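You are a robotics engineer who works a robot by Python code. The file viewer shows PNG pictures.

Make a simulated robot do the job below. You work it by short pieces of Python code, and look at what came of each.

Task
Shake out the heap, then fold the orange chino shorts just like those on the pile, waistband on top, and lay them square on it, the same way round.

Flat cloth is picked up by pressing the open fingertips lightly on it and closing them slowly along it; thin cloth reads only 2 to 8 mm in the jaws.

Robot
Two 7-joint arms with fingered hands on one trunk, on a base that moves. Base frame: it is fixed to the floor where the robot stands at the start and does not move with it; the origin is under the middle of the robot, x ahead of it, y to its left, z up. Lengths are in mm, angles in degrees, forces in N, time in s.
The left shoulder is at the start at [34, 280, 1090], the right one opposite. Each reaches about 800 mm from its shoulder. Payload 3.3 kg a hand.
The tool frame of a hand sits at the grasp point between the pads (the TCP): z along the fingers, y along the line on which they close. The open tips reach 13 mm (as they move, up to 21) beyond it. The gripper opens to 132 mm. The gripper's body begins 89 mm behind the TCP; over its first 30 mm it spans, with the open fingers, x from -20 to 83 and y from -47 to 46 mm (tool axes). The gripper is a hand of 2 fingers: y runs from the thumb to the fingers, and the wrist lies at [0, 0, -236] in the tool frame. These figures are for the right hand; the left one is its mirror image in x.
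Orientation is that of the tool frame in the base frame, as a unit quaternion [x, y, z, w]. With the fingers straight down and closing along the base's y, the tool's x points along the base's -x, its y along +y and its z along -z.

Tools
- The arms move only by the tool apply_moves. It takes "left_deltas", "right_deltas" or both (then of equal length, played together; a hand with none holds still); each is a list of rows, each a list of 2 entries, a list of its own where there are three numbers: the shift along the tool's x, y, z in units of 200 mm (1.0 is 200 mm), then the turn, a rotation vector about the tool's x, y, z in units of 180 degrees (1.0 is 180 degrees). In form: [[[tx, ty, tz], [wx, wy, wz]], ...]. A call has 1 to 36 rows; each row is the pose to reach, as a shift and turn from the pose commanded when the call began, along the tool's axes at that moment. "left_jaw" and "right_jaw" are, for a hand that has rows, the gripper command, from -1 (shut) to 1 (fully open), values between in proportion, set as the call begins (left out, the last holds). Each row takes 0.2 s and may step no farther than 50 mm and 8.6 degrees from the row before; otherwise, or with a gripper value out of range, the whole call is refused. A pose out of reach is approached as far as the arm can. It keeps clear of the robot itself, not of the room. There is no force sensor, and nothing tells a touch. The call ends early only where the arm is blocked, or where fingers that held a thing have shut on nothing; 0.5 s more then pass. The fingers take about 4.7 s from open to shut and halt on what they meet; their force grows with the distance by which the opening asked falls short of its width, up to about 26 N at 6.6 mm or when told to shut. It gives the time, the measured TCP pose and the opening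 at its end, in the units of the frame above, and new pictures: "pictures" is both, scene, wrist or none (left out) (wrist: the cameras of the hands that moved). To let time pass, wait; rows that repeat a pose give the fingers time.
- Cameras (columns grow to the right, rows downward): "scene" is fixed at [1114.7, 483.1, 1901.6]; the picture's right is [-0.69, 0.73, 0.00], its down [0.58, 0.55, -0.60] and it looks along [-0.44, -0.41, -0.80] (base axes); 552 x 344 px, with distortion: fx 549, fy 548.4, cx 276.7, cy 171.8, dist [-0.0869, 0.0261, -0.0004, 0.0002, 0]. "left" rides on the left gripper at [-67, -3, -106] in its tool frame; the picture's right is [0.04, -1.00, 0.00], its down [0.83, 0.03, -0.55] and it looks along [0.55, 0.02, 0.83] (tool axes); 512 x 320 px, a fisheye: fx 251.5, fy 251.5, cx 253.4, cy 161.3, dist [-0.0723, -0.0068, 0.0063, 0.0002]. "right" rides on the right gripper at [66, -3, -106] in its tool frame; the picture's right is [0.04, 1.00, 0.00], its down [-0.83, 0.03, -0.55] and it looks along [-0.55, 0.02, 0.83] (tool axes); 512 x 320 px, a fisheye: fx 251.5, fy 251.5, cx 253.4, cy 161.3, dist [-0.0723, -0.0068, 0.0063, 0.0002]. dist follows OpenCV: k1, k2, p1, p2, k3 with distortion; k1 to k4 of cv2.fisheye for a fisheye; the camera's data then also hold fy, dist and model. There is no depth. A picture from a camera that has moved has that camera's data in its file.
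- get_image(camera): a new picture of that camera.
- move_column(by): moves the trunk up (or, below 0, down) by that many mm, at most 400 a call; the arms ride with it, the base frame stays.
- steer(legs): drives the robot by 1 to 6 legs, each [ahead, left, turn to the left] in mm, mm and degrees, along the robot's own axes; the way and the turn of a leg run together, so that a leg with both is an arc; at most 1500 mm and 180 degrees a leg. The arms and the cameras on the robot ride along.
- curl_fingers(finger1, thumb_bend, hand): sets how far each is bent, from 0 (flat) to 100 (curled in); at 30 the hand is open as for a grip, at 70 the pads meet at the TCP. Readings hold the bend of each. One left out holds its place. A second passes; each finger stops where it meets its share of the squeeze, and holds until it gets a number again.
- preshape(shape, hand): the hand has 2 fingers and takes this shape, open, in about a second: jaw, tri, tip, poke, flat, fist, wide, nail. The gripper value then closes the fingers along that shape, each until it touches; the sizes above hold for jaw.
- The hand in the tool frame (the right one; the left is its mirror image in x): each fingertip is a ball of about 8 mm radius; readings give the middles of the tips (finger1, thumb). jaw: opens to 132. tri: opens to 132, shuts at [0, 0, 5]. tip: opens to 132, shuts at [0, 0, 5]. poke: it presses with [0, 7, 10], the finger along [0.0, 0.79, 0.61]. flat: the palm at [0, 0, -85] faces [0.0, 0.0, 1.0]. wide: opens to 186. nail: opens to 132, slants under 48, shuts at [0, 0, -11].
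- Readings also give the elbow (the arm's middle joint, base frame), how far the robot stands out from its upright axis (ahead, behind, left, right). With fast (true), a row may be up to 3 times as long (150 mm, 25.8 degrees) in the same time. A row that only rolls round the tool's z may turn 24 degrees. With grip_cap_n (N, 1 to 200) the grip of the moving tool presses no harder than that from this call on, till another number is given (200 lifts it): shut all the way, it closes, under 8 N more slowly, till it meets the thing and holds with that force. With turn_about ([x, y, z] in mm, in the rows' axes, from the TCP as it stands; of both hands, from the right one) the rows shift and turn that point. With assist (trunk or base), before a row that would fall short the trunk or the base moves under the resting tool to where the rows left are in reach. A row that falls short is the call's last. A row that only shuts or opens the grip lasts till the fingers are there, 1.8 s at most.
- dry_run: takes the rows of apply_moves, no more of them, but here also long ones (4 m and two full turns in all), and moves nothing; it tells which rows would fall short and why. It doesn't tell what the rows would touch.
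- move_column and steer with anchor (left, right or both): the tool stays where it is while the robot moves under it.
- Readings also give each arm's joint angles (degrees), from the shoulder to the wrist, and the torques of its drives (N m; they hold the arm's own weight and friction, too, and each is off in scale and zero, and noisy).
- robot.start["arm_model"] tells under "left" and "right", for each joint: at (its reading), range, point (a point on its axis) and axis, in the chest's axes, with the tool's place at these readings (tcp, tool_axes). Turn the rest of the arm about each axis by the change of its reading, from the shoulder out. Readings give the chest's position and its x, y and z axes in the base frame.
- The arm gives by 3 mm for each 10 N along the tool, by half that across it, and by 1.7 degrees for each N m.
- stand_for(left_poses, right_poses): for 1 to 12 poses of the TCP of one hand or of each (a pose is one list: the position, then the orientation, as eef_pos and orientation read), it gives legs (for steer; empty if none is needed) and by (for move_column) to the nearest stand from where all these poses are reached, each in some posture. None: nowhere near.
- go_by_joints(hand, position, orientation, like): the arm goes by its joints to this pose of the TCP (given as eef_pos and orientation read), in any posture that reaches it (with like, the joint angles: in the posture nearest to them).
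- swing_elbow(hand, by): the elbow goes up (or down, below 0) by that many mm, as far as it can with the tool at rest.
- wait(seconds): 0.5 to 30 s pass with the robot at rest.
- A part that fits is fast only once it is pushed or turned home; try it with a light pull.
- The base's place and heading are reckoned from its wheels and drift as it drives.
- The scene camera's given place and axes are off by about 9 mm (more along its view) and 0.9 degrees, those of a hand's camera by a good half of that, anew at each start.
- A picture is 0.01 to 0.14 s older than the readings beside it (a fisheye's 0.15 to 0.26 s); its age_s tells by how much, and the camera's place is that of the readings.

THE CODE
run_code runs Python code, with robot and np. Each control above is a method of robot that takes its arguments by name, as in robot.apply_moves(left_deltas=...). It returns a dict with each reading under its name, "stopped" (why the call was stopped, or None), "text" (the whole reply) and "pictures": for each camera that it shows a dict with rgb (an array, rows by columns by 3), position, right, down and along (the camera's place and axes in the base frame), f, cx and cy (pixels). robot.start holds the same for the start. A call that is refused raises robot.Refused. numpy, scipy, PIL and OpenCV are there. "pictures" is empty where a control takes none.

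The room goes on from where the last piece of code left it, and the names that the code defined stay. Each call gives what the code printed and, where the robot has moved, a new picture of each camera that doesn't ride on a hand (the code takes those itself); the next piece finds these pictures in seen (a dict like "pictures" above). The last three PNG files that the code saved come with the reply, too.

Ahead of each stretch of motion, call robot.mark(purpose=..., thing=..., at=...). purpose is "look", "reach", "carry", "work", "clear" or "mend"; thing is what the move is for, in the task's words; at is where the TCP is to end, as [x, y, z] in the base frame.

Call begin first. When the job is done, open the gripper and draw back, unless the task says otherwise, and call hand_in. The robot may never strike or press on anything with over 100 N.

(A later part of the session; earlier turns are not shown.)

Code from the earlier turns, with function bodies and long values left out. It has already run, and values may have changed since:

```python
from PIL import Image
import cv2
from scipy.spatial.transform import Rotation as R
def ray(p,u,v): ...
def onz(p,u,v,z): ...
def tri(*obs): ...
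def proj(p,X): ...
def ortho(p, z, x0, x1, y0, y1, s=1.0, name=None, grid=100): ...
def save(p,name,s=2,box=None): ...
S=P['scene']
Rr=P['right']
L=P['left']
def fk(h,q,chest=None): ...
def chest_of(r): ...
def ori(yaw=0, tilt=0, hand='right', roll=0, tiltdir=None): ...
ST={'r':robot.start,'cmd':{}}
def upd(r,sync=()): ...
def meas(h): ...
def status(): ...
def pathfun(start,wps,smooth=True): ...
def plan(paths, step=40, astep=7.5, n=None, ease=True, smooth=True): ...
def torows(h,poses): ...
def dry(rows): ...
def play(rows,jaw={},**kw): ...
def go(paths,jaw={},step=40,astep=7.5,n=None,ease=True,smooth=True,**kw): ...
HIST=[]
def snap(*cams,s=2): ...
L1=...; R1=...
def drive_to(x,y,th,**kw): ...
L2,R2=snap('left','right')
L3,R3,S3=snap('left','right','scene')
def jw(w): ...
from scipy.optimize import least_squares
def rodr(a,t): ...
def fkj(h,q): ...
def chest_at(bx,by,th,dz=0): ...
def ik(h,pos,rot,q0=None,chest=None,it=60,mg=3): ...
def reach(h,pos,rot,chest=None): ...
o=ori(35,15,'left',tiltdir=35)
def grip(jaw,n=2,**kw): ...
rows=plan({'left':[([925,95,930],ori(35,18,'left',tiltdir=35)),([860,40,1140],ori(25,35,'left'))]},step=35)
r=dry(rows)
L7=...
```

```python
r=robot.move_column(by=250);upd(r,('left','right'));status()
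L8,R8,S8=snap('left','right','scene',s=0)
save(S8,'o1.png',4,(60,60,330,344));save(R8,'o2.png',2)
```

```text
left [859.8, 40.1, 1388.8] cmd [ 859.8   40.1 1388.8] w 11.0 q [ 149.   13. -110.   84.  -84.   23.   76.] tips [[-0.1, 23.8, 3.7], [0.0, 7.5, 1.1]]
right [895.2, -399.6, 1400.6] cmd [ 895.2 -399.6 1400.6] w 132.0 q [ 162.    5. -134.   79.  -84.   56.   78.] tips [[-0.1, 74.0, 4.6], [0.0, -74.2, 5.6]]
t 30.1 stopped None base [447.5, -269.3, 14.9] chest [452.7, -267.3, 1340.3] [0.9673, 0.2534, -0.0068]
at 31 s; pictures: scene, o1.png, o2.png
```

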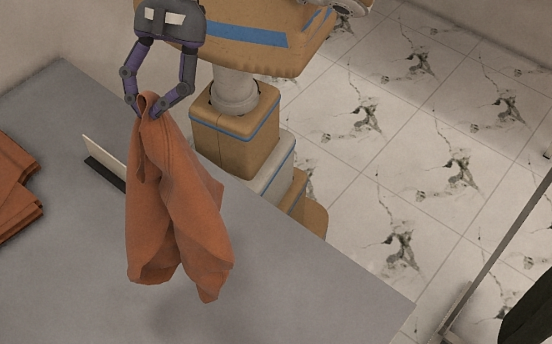

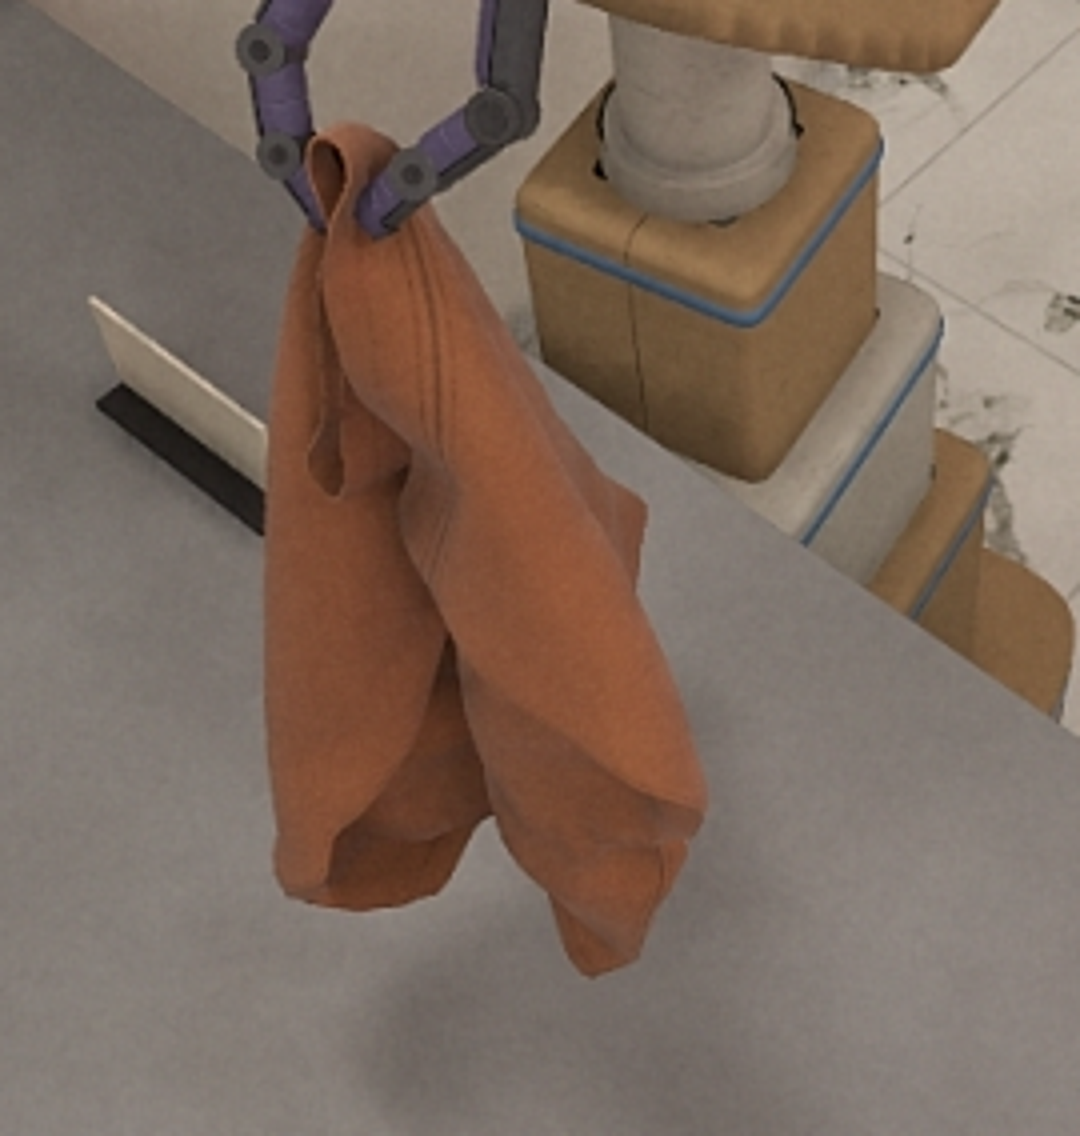

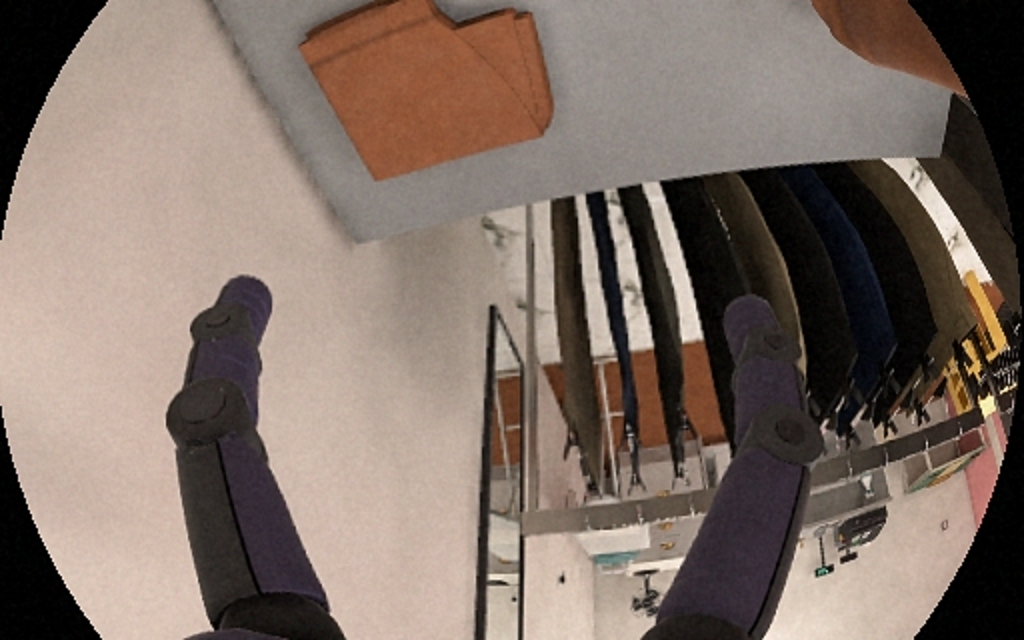

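```python
for z in (1150,1200,1250): print(onz(S8,60+335/4,60+495/4,z).round(), onz(S8,60+450/4,60+630/4,z).round())
print('tips in scene',proj(S8,[ST['cmd']['left'][0]+ST['cmd']['left'][1].apply(t) for t in ST['r']['left_fingertips']]), (60+320/4,60+228/4),(60+375/4,60+222/4))
for yaw in (45,60,75):
  for t in (35,50):
    s=ik('right',[830,-210,1260],ori(yaw,t));print(yaw,t,s[0].round(),round(s[1],1),s[2].round())
```

```text
[ 879.  -48. 1150.] [ 889.   39. 1150.]
[ 894.  -13. 1200.] [ 904.   68. 1200.]
[ 910.   22. 1250.] [ 919.   98. 1250.]
tips in scene [[145.44767305 104.55253877]
 [156.90200632 105.41348467]] (140.0, 117.0) (153.75, 115.5)
45 35 [ 144.   13. -108.  121.  -52.    7.   84.] 0.0 [ 724. -527. 1568.]
45 50 [ 143.   14. -108.  136.  -53.  -17.   94.] 0.1 [ 728. -532. 1565.]
60 35 [ 140.   21. -109.  120.  -46.    9.   64.] 0.2 [ 741. -561. 1551.]
60 50 [ 135.   29. -108.  134.  -42.  -14.   64.] 0.0 [ 758. -596. 1525.]
75 35 [ 137.   26. -111.  116.  -40.   16.   44.] 0.0 [ 754. -583. 1534.]
75 50 [ 130.   37. -109.  128.  -33.   -2.   39.] 0.1 [ 770. -634. 1491.]
at 31 s; pictures: none, as the robot has not moved
```

```python
rows=plan({'right':[([830,-220,1270],ori(65,40))]})
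r=dry(rows)
if 'short' not in r['text']:
    robot.mark(purpose='reach',thing='waistband corner of the orange chino shorts',at=[895,-10,1205])
    play(rows,{'right':jw(80)});status()
    R9,S9=snap('right','scene',s=0);save(R9,'o1.png',2.5)
```

```text
every row is in reach
right fingertips at the last pose, as now bent (base frame): [[763.0, -186.0, 1267.0], [898.0, -249.0, 1267.0]]
left [859.7, 39.7, 1389.8] cmd [ 859.8   40.1 1388.8] w 11.0 q [ 149.   13. -110.   85.  -84.   23.   76.] tips [[-0.1, 23.8, 3.7], [0.0, 7.5, 1.1]]
right [828.8, -220.4, 1270.5] cmd [ 830. -220. 1270.] w 81.6 q [ 139.   28. -107.  126.  -44.    6.   58.] tips [[-0.4, 47.5, 5.8], [0.8, -48.4, 5.2]]
t 36.5 stopped None base [447.5, -269.3, 14.9] chest [452.9, -267.6, 1341.2] [0.9674, 0.2533, -0.0068]
at 37 s; pictures: scene, o1.png
```

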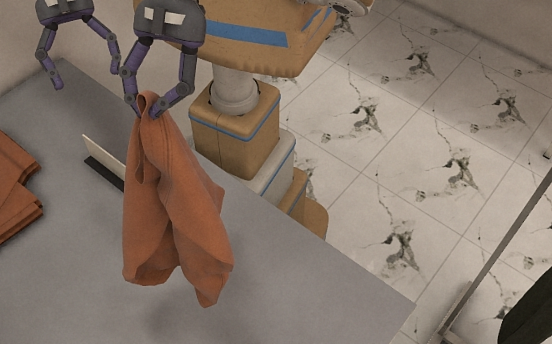

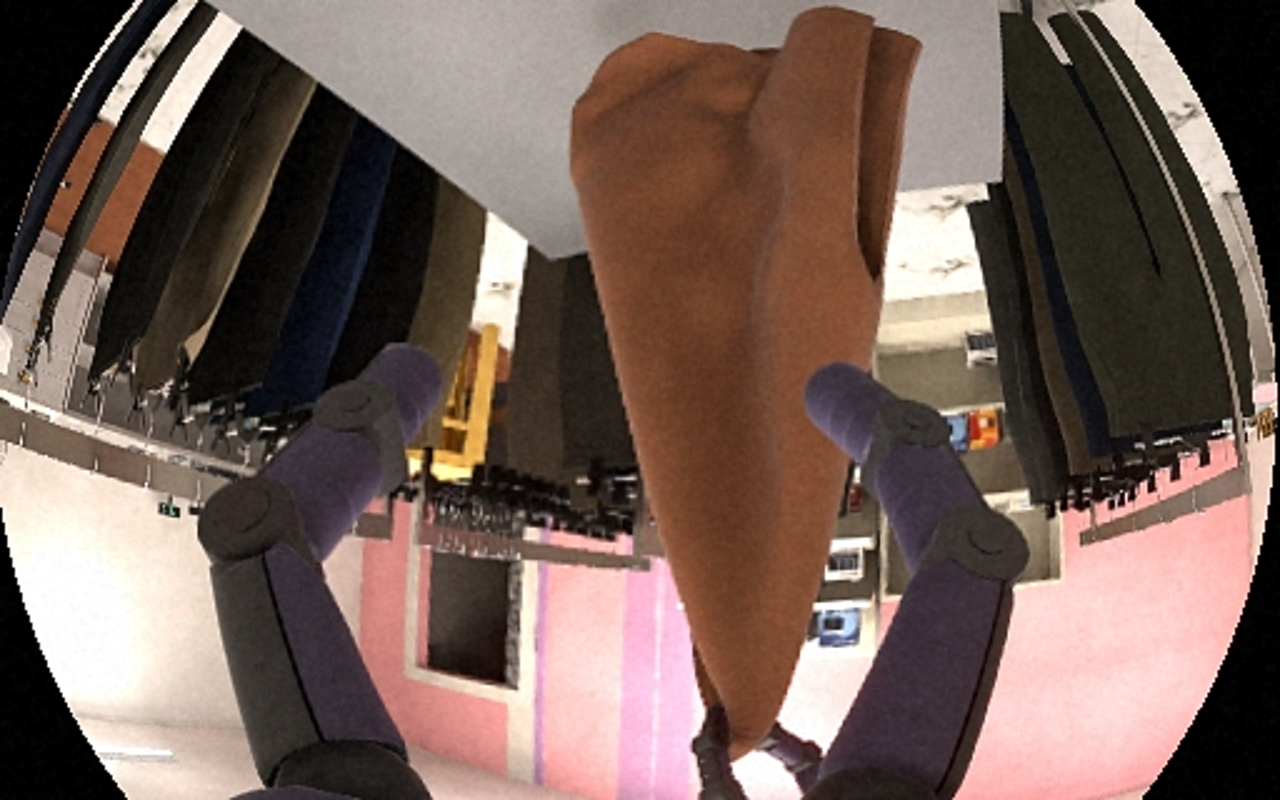

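```python
def tipsw(r,h):
    return [np.array(r[h+'_eef_pos'])+R.from_quat(r[h+'_orientation']).apply(t) for t in r[h+'_fingertips']]
obs=[(S,x) for x in tipsw(robot.start,'left')+tipsw(robot.start,'right')]
obs+=[(S9,x) for x in tipsw(ST['r'],'right')]
for h,p,o in(('left',[763.9,20.6,1151.2],ori(-0.3,15,'left')),('right',[895.1,-400,1150.8],ori(-15.3,18))):
    obs+=[(S3,np.array(p)+o.apply(t)) for t in ([0,74.3,5],[0,-74.3,5])]
tiles=[];cs=[]
for p,X in obs:
    u,v=proj(p,X)[0];u0,v0=int(u)-15,int(v)-10;cs.append((u0,v0))
    im=Image.fromarray(p['rgb']).crop((u0,v0,u0+30,v0+30)).resize((300,300),Image.BICUBIC);a=np.array(im)
    a=np.clip(a*1.5,0,255).astype(np.uint8);cv2.circle(a,(int((u-u0+.5)*10),int((v-v0+.5)*10)),4,(0,255,0),-1);tiles.append(a)
Image.fromarray(np.vstack([np.hstack(tiles[:5]),np.hstack(tiles[5:])])).save('o1.png');print(cs)
save(S9,'o2.png',5,(100,80,250,320));save(R9,'o3.png',6,(215,0,385,140))
```

```text
[(434, 118), (373, 80), (294, 58), (249, 30), (103, 54), (48, 68), (177, 135), (235, 182), (22, 104), (2, 58)]
at 37 s; pictures: o1.png, o2.png, o3.png
```

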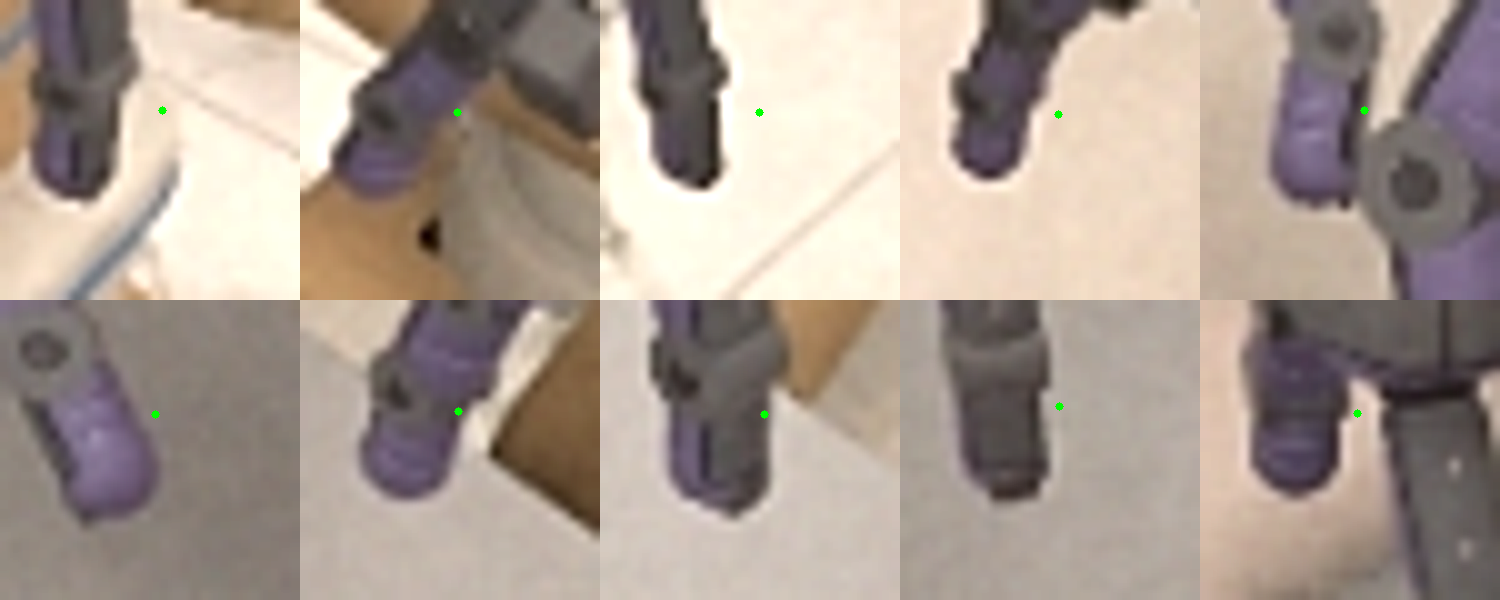

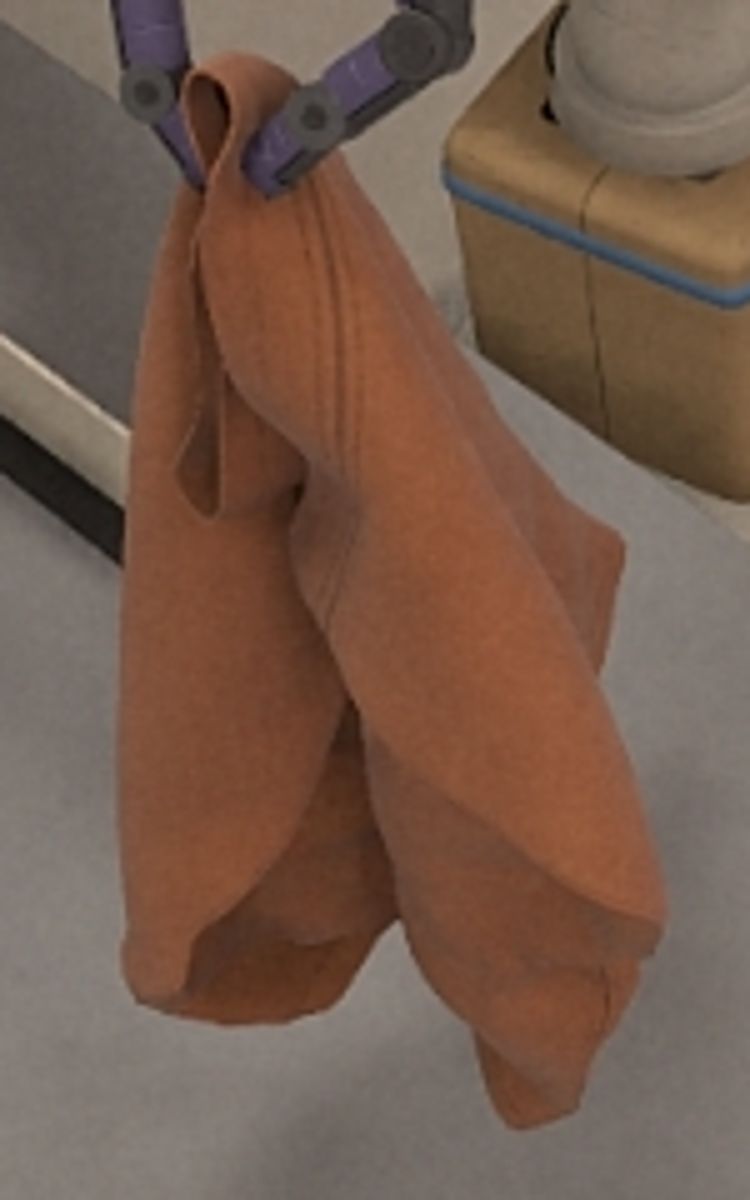

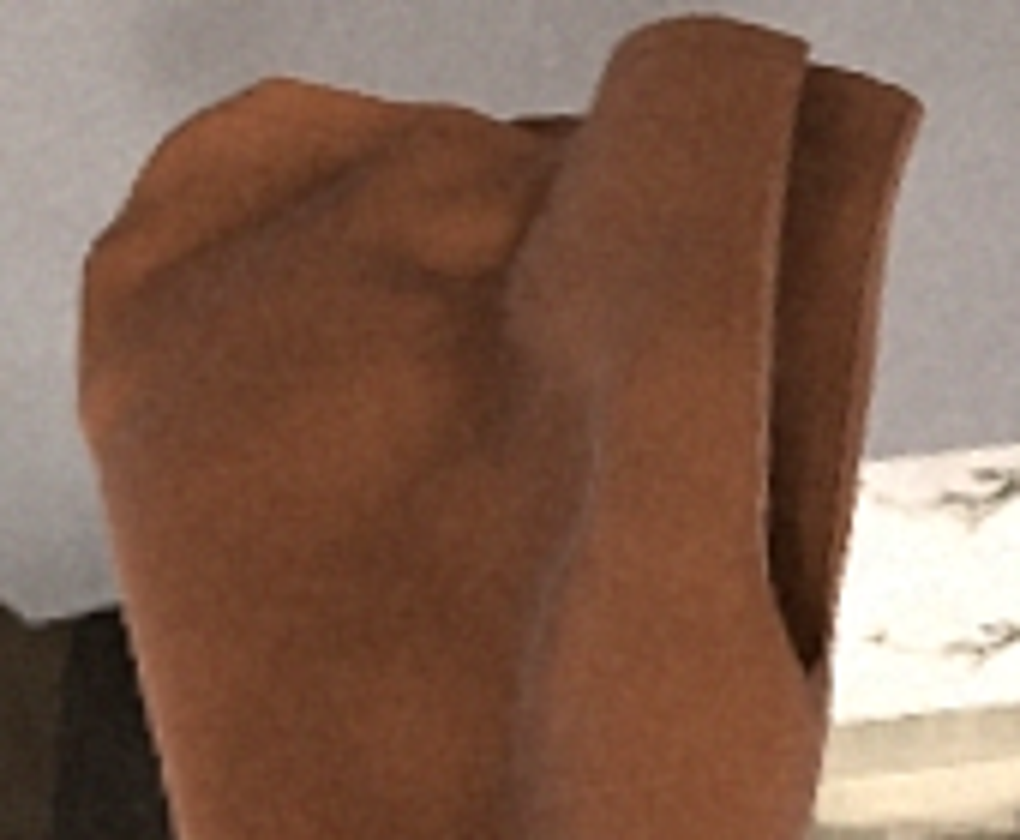

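```python
tipobs=[(73,158),(75,158),(87,152),(87,146),(115,165),(110,170),(105,155),(120,168),(105,158),(95,152)]
TIP=[(X,np.array([c[0]+t[0]/10-.5,c[1]+t[1]/10-.5]),0 if i<4 else 2) for i,((p,X),c,t) in enumerate(zip(obs,cs,tipobs))]
LM={'sgTL':[793,-303,882],'sgTR':[803,-462,882],'wbR':[926,-716,833],'wbL':[915,-524,833],'farR':[1200,-703,833],'farL':[1183,-423,833],'tFL':[558,384,795],'tBL':[1255,428,795]}
PICS={'S':S,'Rr':Rr,'L1':L1,'R1':R1,'L2':L2,'R2':R2,'L3':L3,'R3':R3,'R8':R8,'R9':R9,'L7':L7}
def tilesheet(items,name,h=14,s=7,cols=7):
    T=[];O=[]
    for lab,p,X in items:
        u,v=proj(p,X)[0];u0,v0=int(round(u))-h,int(round(v))-h;O.append((u0,v0))
        a=np.array(Image.fromarray(p['rgb']).crop((u0,v0,u0+2*h,v0+2*h)).resize((2*h*s,2*h*s),Image.BICUBIC))
        t=np.zeros((200,200,3),np.uint8);t[:2*h*s,:2*h*s]=a[:200,:200];cv2.putText(t,lab,(2,12),0,.45,(0,255,0),1);T.append(t)
    while len(T)%cols:T.append(np.zeros_like(T[0]))
    Image.fromarray(np.vstack([np.hstack(T[i:i+cols]) for i in range(0,len(T),cols)])).save(name);return O
sel={'sgTL':['S','Rr','R1','R2','L2','L3'],'sgTR':['S','R1','R2','L2','L3'],'wbR':['R1','R2','R3','R8','L2','L3'],'wbL':['S','R2','R3','L3'],'farR':['R1','R2','R3','R8','L3'],'farL':['R2','R3','R8'],'tFL':['S','Rr','L1','L2'],'tBL':['L2','L7','R9','R8']}
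items=[(k+' '+c,PICS[c],LM[k]) for k,v in sel.items() for c in v]
OFF=tilesheet(items,'o1.png');print(len(items))
```

```text
37
at 37 s; pictures: o1.png
```

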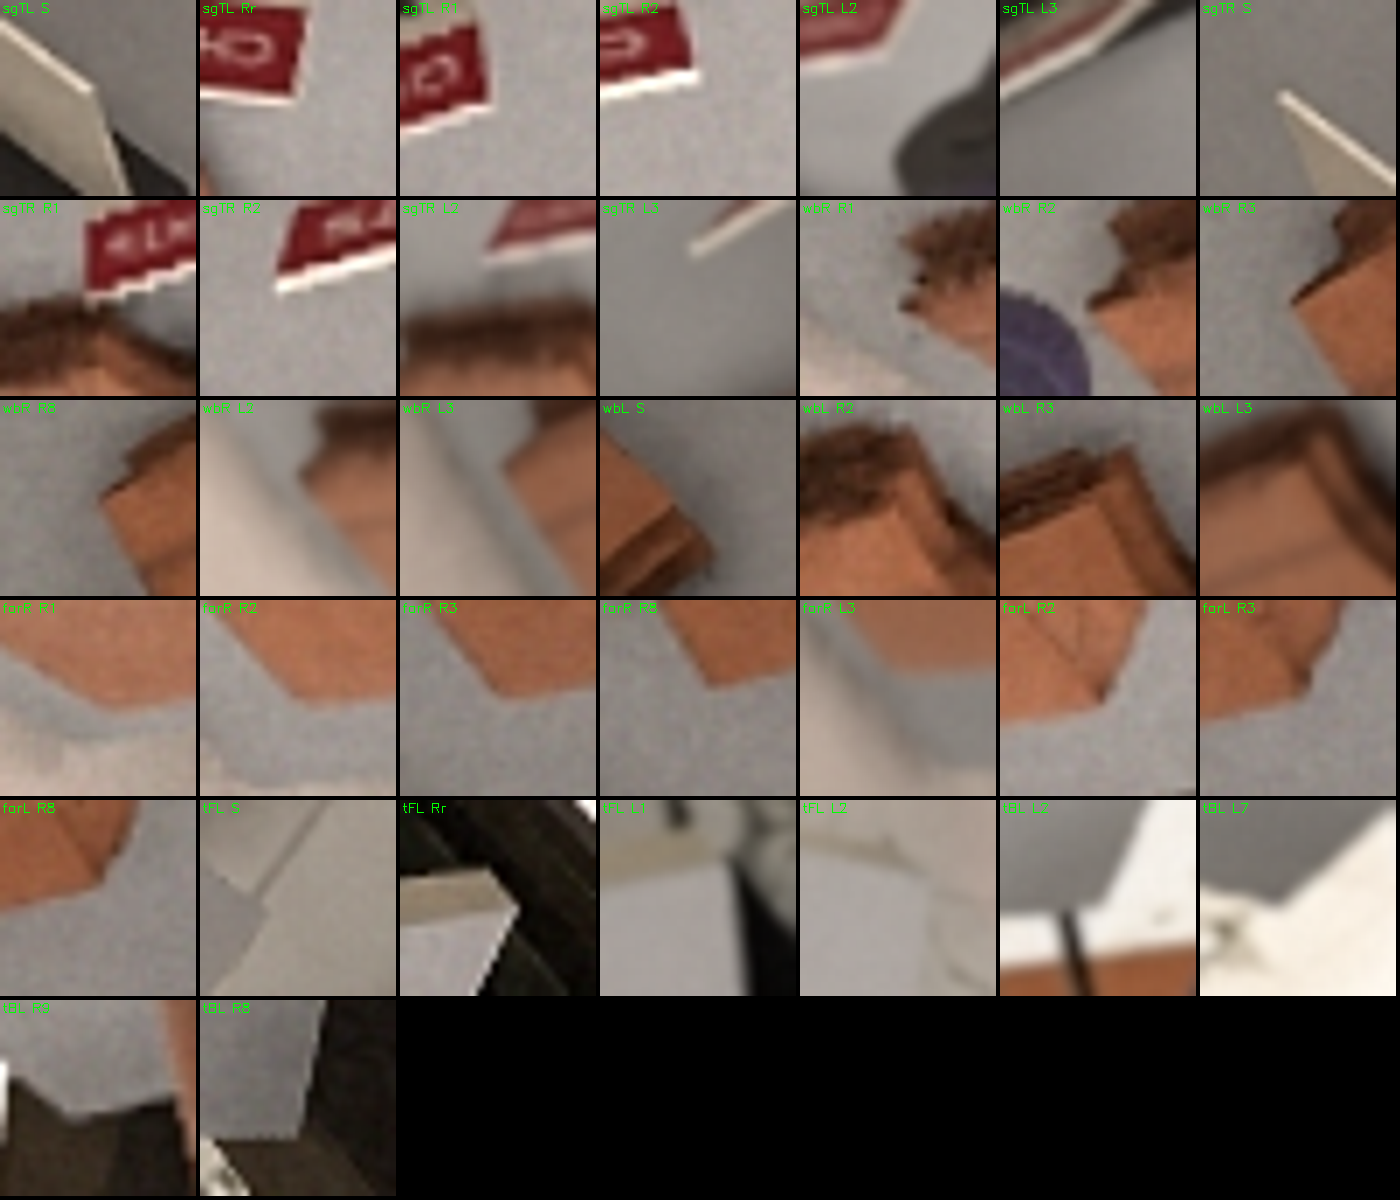

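```python
picks=[(92,90),(296,102),(493,107),(699,77),(882,56),None,(1281,95),(86,298),(276,290),(484,260),(690,252),(904,311),(1089,307),(1293,305),(101,500),(301,477),(503,467),(672,507),(897,493),(1103,496),(1305,455),(103,710),(299,703),(503,700),(708,690),(893,677),(1103,703),(1306,693),(103,883),(267,912),(519,907),(728,860),(927,877),(1102,908),(1283,908),(73,1121),(298,1138)]
OB=[]
for i,((lab,p,X),o,k) in enumerate(zip(items,OFF,picks)):
    if k: OB.append((*lab.split(),np.array([o[0]+(k[0]%200)/7-.5,o[1]+(k[1]%200)/7-.5])))
stand={'Rr':0,'L1':0,'R1':0,'L2':1,'R2':1}
def corr(p,d):
    A=np.stack([p['right'],p['down'],p['along']],1);q=dict(p)
    U,_,Vt=np.linalg.svd(A);A=U@Vt
    q['position']=p['position']+A@d[:3];B=A@R.from_rotvec(np.radians(d[3:])).as_matrix()
    q['right'],q['down'],q['along']=B.T;return q
def drift(X,d,c):
    return R.from_euler('z',d[2],degrees=True).apply(X-c)+c+np.array([d[0],d[1],0])
names=list(LM);cen={0:np.zeros(3),1:np.array([234,-219,0.])}
def res(x,show=False):
    D={'S':x[0:6],'L':x[6:12],'R':x[12:18]};dr={0:x[18:21],1:x[21:24]};Xs=x[24:].reshape(-1,3);o=[]
    for k,c,uv in OB:
        X=Xs[names.index(k)]
        if c in stand: X=drift(X,dr[stand[c]],cen[stand[c]])
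        e=proj(corr(PICS[c],D[c[0]]),X)[0]-uv;o+=list(e/.6)
        if show and np.abs(e).max()>1: print(k,c,e.round(1))
    for X,uv,s in TIP:
        if s==0: X=drift(X,-dr[0],cen[0])
        e=proj(corr(S,D['S']),X)[0]-uv;o+=list(e/.7)
        if show and np.abs(e).max()>1: print('tip',e.round(1))
    for c,h,uvs in(('Rr','right',[(373.5,158.5),(123.5,149.5)]),('L','left',[(126.5,143),(382,135)])):
        p=Rr if c=='Rr' else L
        e=proj(corr(p,D[c[0]]),tipsw(robot.start,h))-np.array(uvs);o+=list(e.ravel()/2.5)
        if show: print(h,e.round(1).ravel())
    o+=list(D['S']/[6,6,10,.6,.6,.6])+list(D['L']/[3,3,4,.4,.4,.4])+list(D['R']/[3,3,4,.4,.4,.4])+list(dr[0]/[8,8,.6])+list(dr[1]/[5,5,.4])
    o.append((Xs[names.index('tFL')][2]-Xs[names.index('tBL')][2])/.3)
    o+=[(Xs[0][2]-Xs[1][2])/.3,(Xs[2][2]-Xs[3][2])/1]
    return np.array(o)
x0=np.r_[np.zeros(24),np.array([LM[k] for k in names],float).ravel()]
sol=least_squares(res,x0,loss='soft_l1');x=sol.x;res(x,True)
print(x[:18].reshape(3,6).round(2),x[18:24].round(2));print(dict(zip(names,x[24:].reshape(-1,3).round(1).tolist())))
CAL={'scene':x[0:6],'left':x[6:12],'right':x[12:18]}
```

```text
wbL R2 [-0.   1.1]
right [ 2.5  0.9 -0.  -0.8]
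left [-0.6 -1.   1.   0.2]
[[ -5.63 -11.05  -6.66  -0.15   0.89   0.04]
 [  0.61   6.34   0.04  -0.37  -0.14  -0.37]
 [  2.14  -1.54  -2.36   0.03  -0.04  -0.22]] [-2.21  0.97  0.13 -0.86  0.12 -0.03]
{'sgTL': [779.7, -301.7, 889.8], 'sgTR': [790.8, -460.9, 889.8], 'wbR': [923.0, -715.0, 837.5], 'wbL': [908.3, -520.6, 837.1], 'farR': [1185.1, -691.1, 844.5], 'farL': [1165.1, -417.6, 844.4], 'tFL': [554.0, 387.8, 799.9], 'tBL': [1273.6, 429.6, 799.9]}
at 37 s; pictures: none, as the robot has not moved
```

```python
def snap(*cams,s=2):
    o=[]
    for c in cams:
        p=corr(robot.get_image(camera=c)['pictures'][c],CAL[c]);HIST.append((c,p));o.append(p)
        if s: save(p,c+'.png',s)
    return o if len(o)>1 else o[0]
S9c=corr(S9,CAL['scene']);R9c=corr(R9,CAL['right']);L8c=corr(L8,CAL['left'])
g=np.mean(tipsw(ST['r'],'left'),0);print(g,proj(S9c,tipsw(ST['r'],'left')),proj(R9c,g)*2.5)
def sp(u,v): return (100+u/5-.4,80+v/5-.4)
print('inner hem',tri((S9c,*sp(625,540)),(R9c,215+920/6,100/6)),tri((S9c,*sp(625,540)),(R9c,215+808/6,45/6)))
print('right outer hem',tri((S9c,*sp(135,995)),(R9c,215+85/6,260/6)),tri((S9c,*sp(135,995)),(R9c,215+80/6,400/6)))
for nm,uv in(('loop',(215,520)),('flaptop',(222,370)),('Wl?',(290,540)),('Wl?',(305,460))):
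    print(nm,[(onz(S9c,*sp(*uv),z).round().tolist(),round(np.linalg.norm(onz(S9c,*sp(*uv),z)-g))) for z in(1200,1230,1260,1290,1320)])
save(S9,'o1.png',12,(115,85,195,225));save(L8,'o2.png',2)
```

```text
[ 867.5366396    26.09330677 1387.76776503] [[141.66960587 111.34435203]
 [153.13502151 112.26429779]] [[730.16403316 714.24461146]]
inner hem (array([703.2, -39. , 978.3]), [2.0, 2.0]) (array([716. , -46.8, 966.4]), [19.1, 19.1])
right outer hem (array([970.2, -28.8, 968.8]), [0.8, 0.8]) (array([ 977.8,   -6.9, 1011.1]), [2.1, 2.1])
loop [([884.0, -18.0, 1200.0], 194), ([893.0, 3.0, 1230.0], 162), ([903.0, 23.0, 1260.0], 133), ([913.0, 44.0, 1290.0], 109), ([923.0, 65.0, 1320.0], 96)]
flaptop [([843.0, -65.0, 1200.0], 210), ([855.0, -42.0, 1230.0], 172), ([866.0, -19.0, 1260.0], 136), ([877.0, 4.0, 1290.0], 101), ([889.0, 26.0, 1320.0], 71)]
Wl? [([872.0, 5.0, 1200.0], 189), ([882.0, 25.0, 1230.0], 158), ([893.0, 45.0, 1260.0], 132), ([903.0, 65.0, 1290.0], 111), ([913.0, 84.0, 1320.0], 100)]
Wl? [([848.0, -16.0, 1200.0], 193), ([860.0, 5.0, 1230.0], 159), ([871.0, 26.0, 1260.0], 128), ([882.0, 46.0, 1290.0], 101), ([893.0, 67.0, 1320.0], 83)]
at 37 s; pictures: o1.png, o2.png
```

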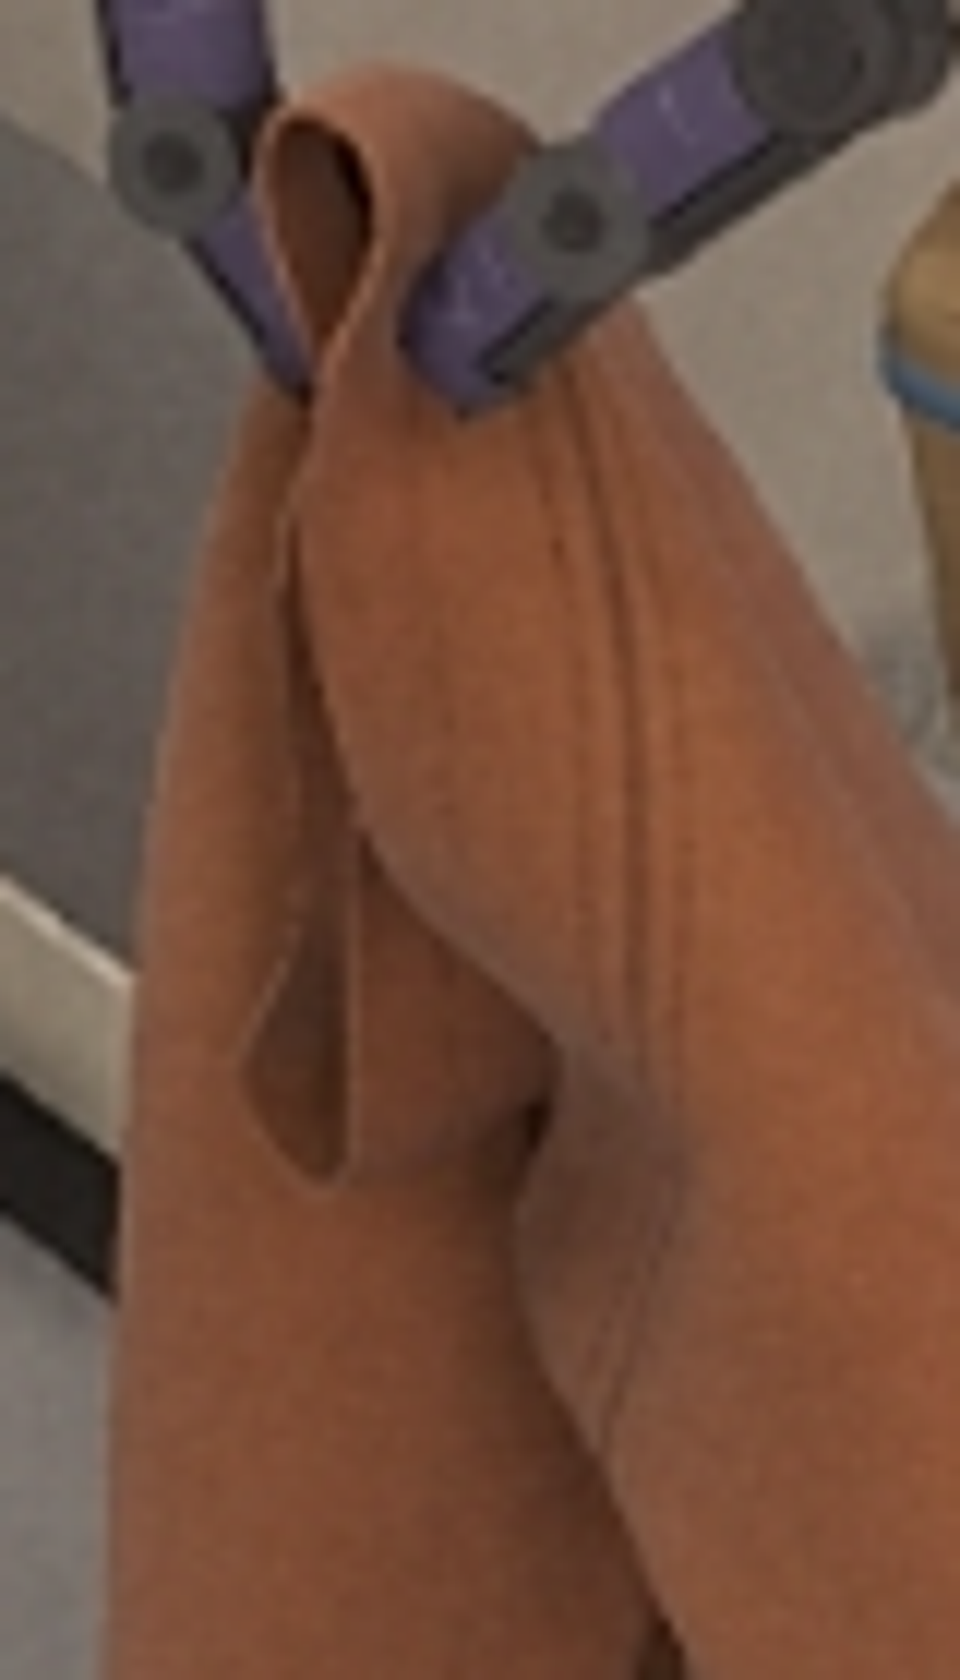

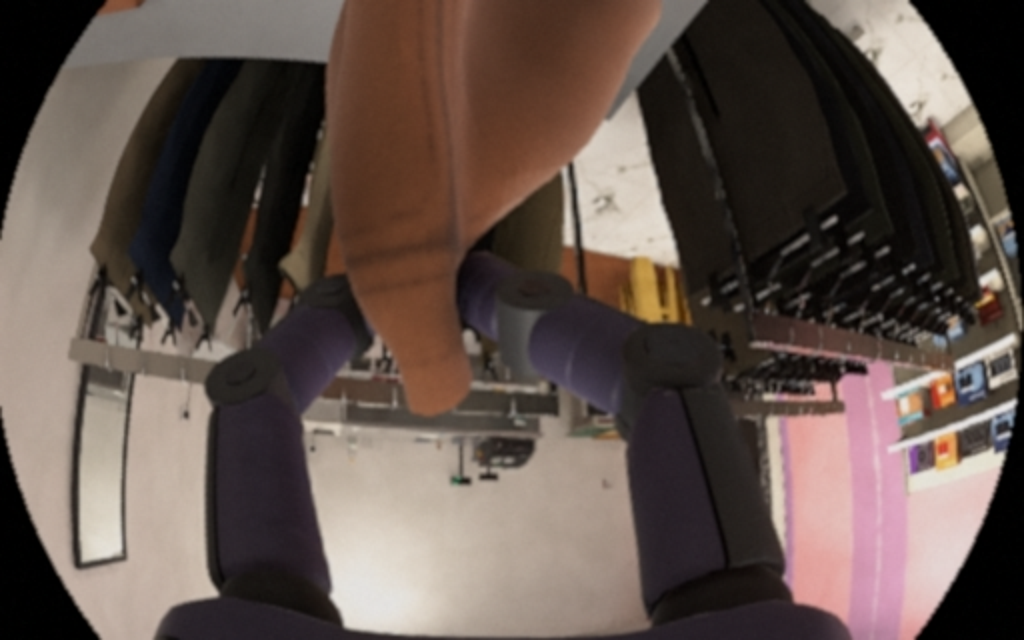

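```python
p0,o0=ST['cmd']['left']
ax=np.array([0.25,0.1,1.0])
seq=[-45,55,-45,55,-45,55,-20,0,0]
rows={'left':[(p0+ax*d,o0) for d in seq]}
r=dry(rows)
if 'short' not in r['text']:
    robot.mark(purpose='work',thing='shake out the orange chino shorts',at=list(map(float,p0)))
    play(rows,fast=True);status()
    R10,S10=snap('right','scene',s=0);save(R10,'o1.png',2);save(S10,'o2.png',5,(100,80,260,330))
```

```text
every row is in reach
left fingertips at the last pose, as now bent (base frame): [[872.0, 19.0, 1387.0], [863.0, 34.0, 1389.0]]
left [859.4, 39.0, 1390.1] cmd [ 859.8   40.1 1388.8] w 10.8 q [ 156.   10. -122.   88.  -72.   30.   81.] tips [[-0.1, 23.8, 3.7], [0.0, 7.5, 1.1]]
right [829.3, -221.1, 1270.3] cmd [ 830. -220. 1270.] w 81.6 q [ 139.   28. -107.  126.  -44.    6.   58.] tips [[-0.4, 47.5, 5.8], [0.8, -48.4, 5.2]]
t 40.0 stopped None base [447.5, -269.3, 14.9] chest [452.6, -268.0, 1340.3] [0.9673, 0.2534, -0.0066]
at 41 s; pictures: scene, o1.png, o2.png
```

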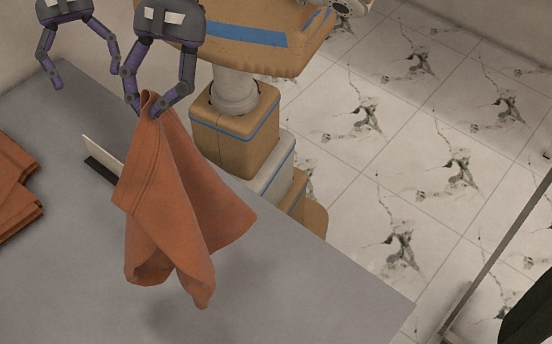

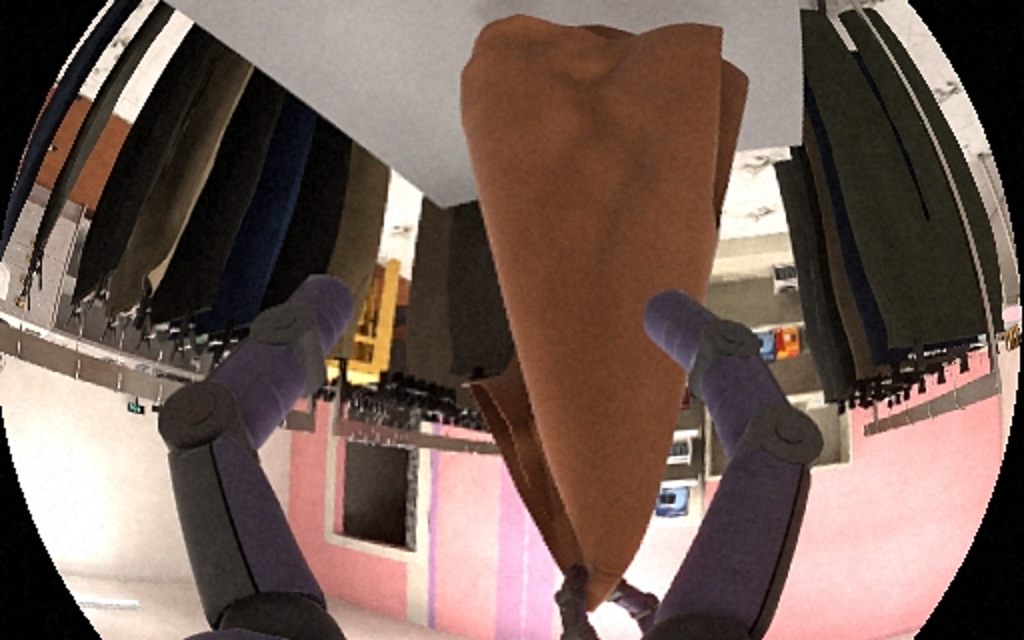

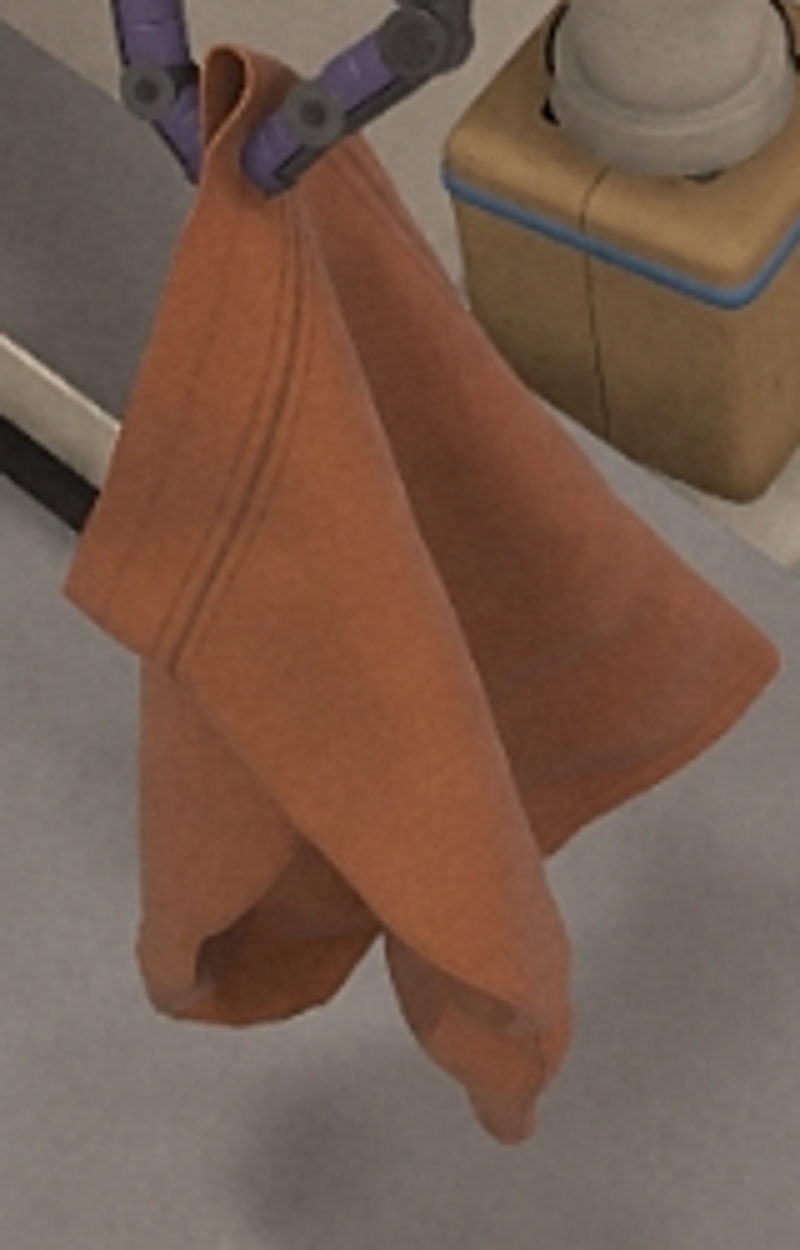

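```python
print('Wl',tri((S10,*sp(65,595)),(R10,233.5,192)))
print('seam end',tri((S10,*sp(172,675)),(R10,253,185)))
print('Hl',tri((S10,*sp(512,1140)),(R10,300,13)))
save(R10,'o1.png',8,(215,160,335,320))
```

```text
Wl (array([ 9.5050e+02, -2.0000e-01,  1.2458e+03]), [5.1, 5.1])
seam end (array([ 938.8,   35.8, 1228.9]), [1.5, 1.5])
Hl (array([859.3,  60.6, 808. ]), [17.3, 17.3])
at 41 s; pictures: o1.png
```

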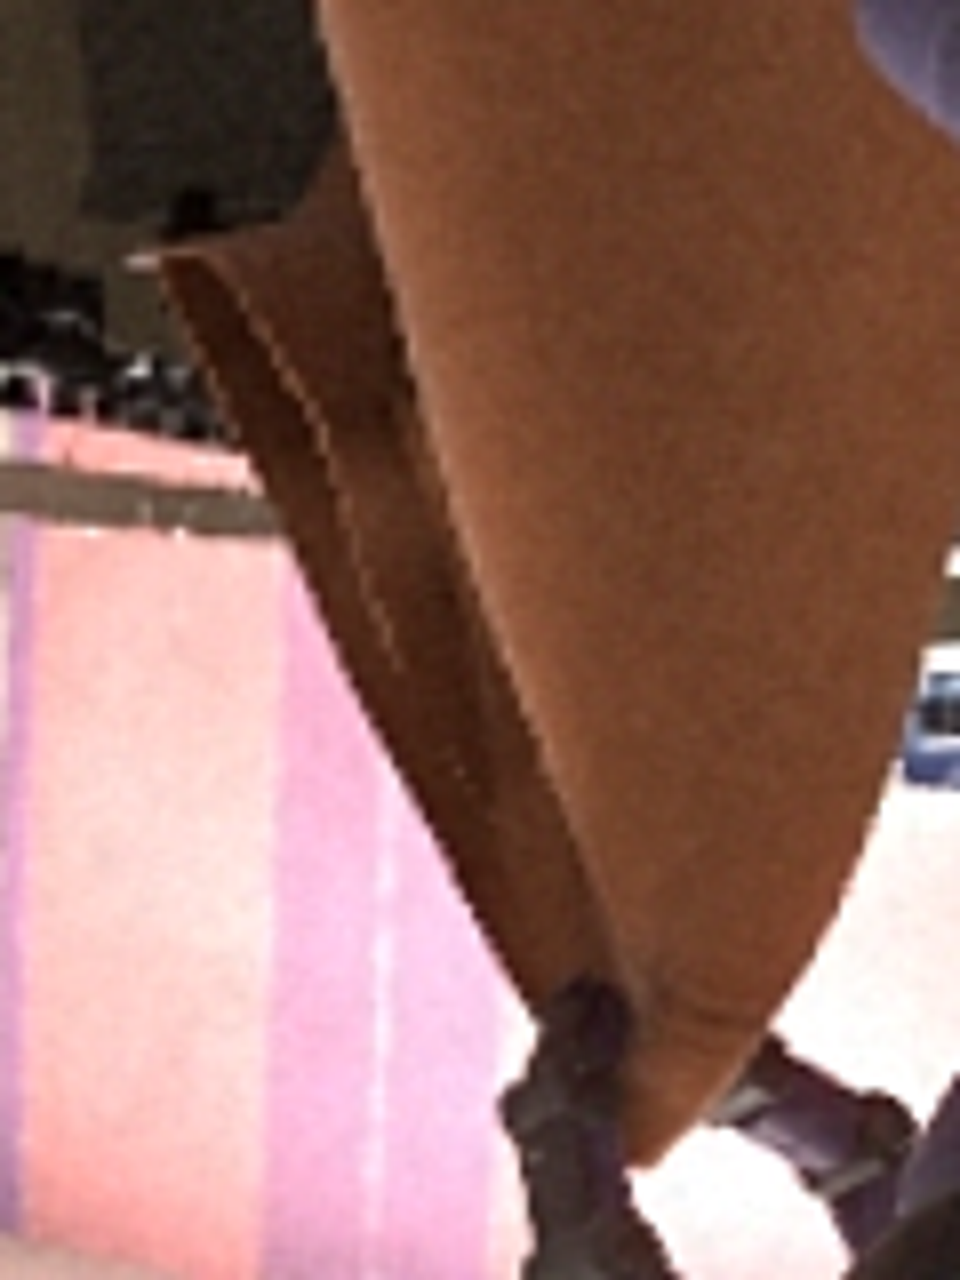

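```python
def follow(h,poses,q0=None,chest=None,show=True):
    q=q0;mx=0;el=[]
    for p,o in poses:
        q,e,E=ik(h,p,o,q,chest,mg=1);mx=max(mx,e);el.append(E)
    if show: print(h,'end q',q.round(),'maxerr',round(mx,1),'elbow y',np.array(el)[:,1].min().round(),np.array(el)[:,1].max().round())
    return q,mx
for yaw in(-35,-50):
    rows=plan({'left':[([850,40,1389],ori(yaw,35,'left'))]},astep=6);follow('left',rows['left']);dry(rows)
```

```text
left end q [ 153.   32. -127.   87.  -49.   47.   22.] maxerr 0.0 elbow y 77.0 172.0
every row is in reach
left fingertips at the last pose, as now bent (base frame): [[838.0, 19.0, 1387.0], [846.0, 34.0, 1389.0]]
left end q [ 150.   30. -132.   78.  -45.   59.    7.] maxerr 0.0 elbow y 76.0 171.0
every row is in reach
left fingertips at the last pose, as now bent (base frame): [[833.0, 23.0, 1387.0], [845.0, 35.0, 1389.0]]
at 44 s; pictures: scene
```

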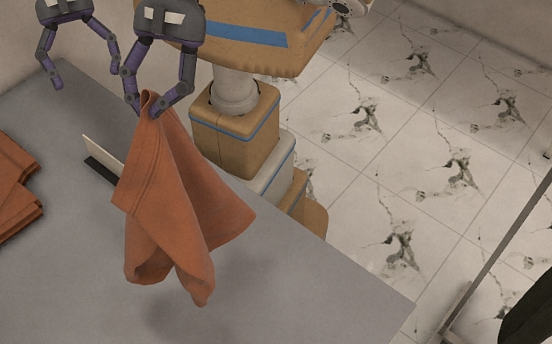

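```python
robot.mark(purpose='work',thing='offer the waistband corner of the shorts to the right hand',at=[860,45,1389])
go({'left':[([860,45,1389],ori(-40,35,'left'))]},astep=6);status()
R11,S11=snap('right','scene',s=0);save(R11,'o1.png',2.5);save(S11,'o2.png',5,(80,80,260,330))
```

```text
left [859.7, 45.6, 1390.5] cmd [ 860.   45. 1389.] w 10.8 q [ 149.   31. -124.   80.  -54.   50.   12.] tips [[-0.1, 23.8, 3.7], [0.0, 7.5, 1.1]]
right [828.9, -220.1, 1270.3] cmd [ 830. -220. 1270.] w 81.6 q [ 139.   28. -107.  126.  -44.    6.   58.] tips [[-0.4, 47.5, 5.8], [0.8, -48.4, 5.2]]
t 46.9 stopped None base [447.5, -269.3, 14.9] chest [452.5, -266.8, 1340.5] [0.9673, 0.2534, -0.0067]
at 48 s; pictures: scene, o1.png, o2.png
```

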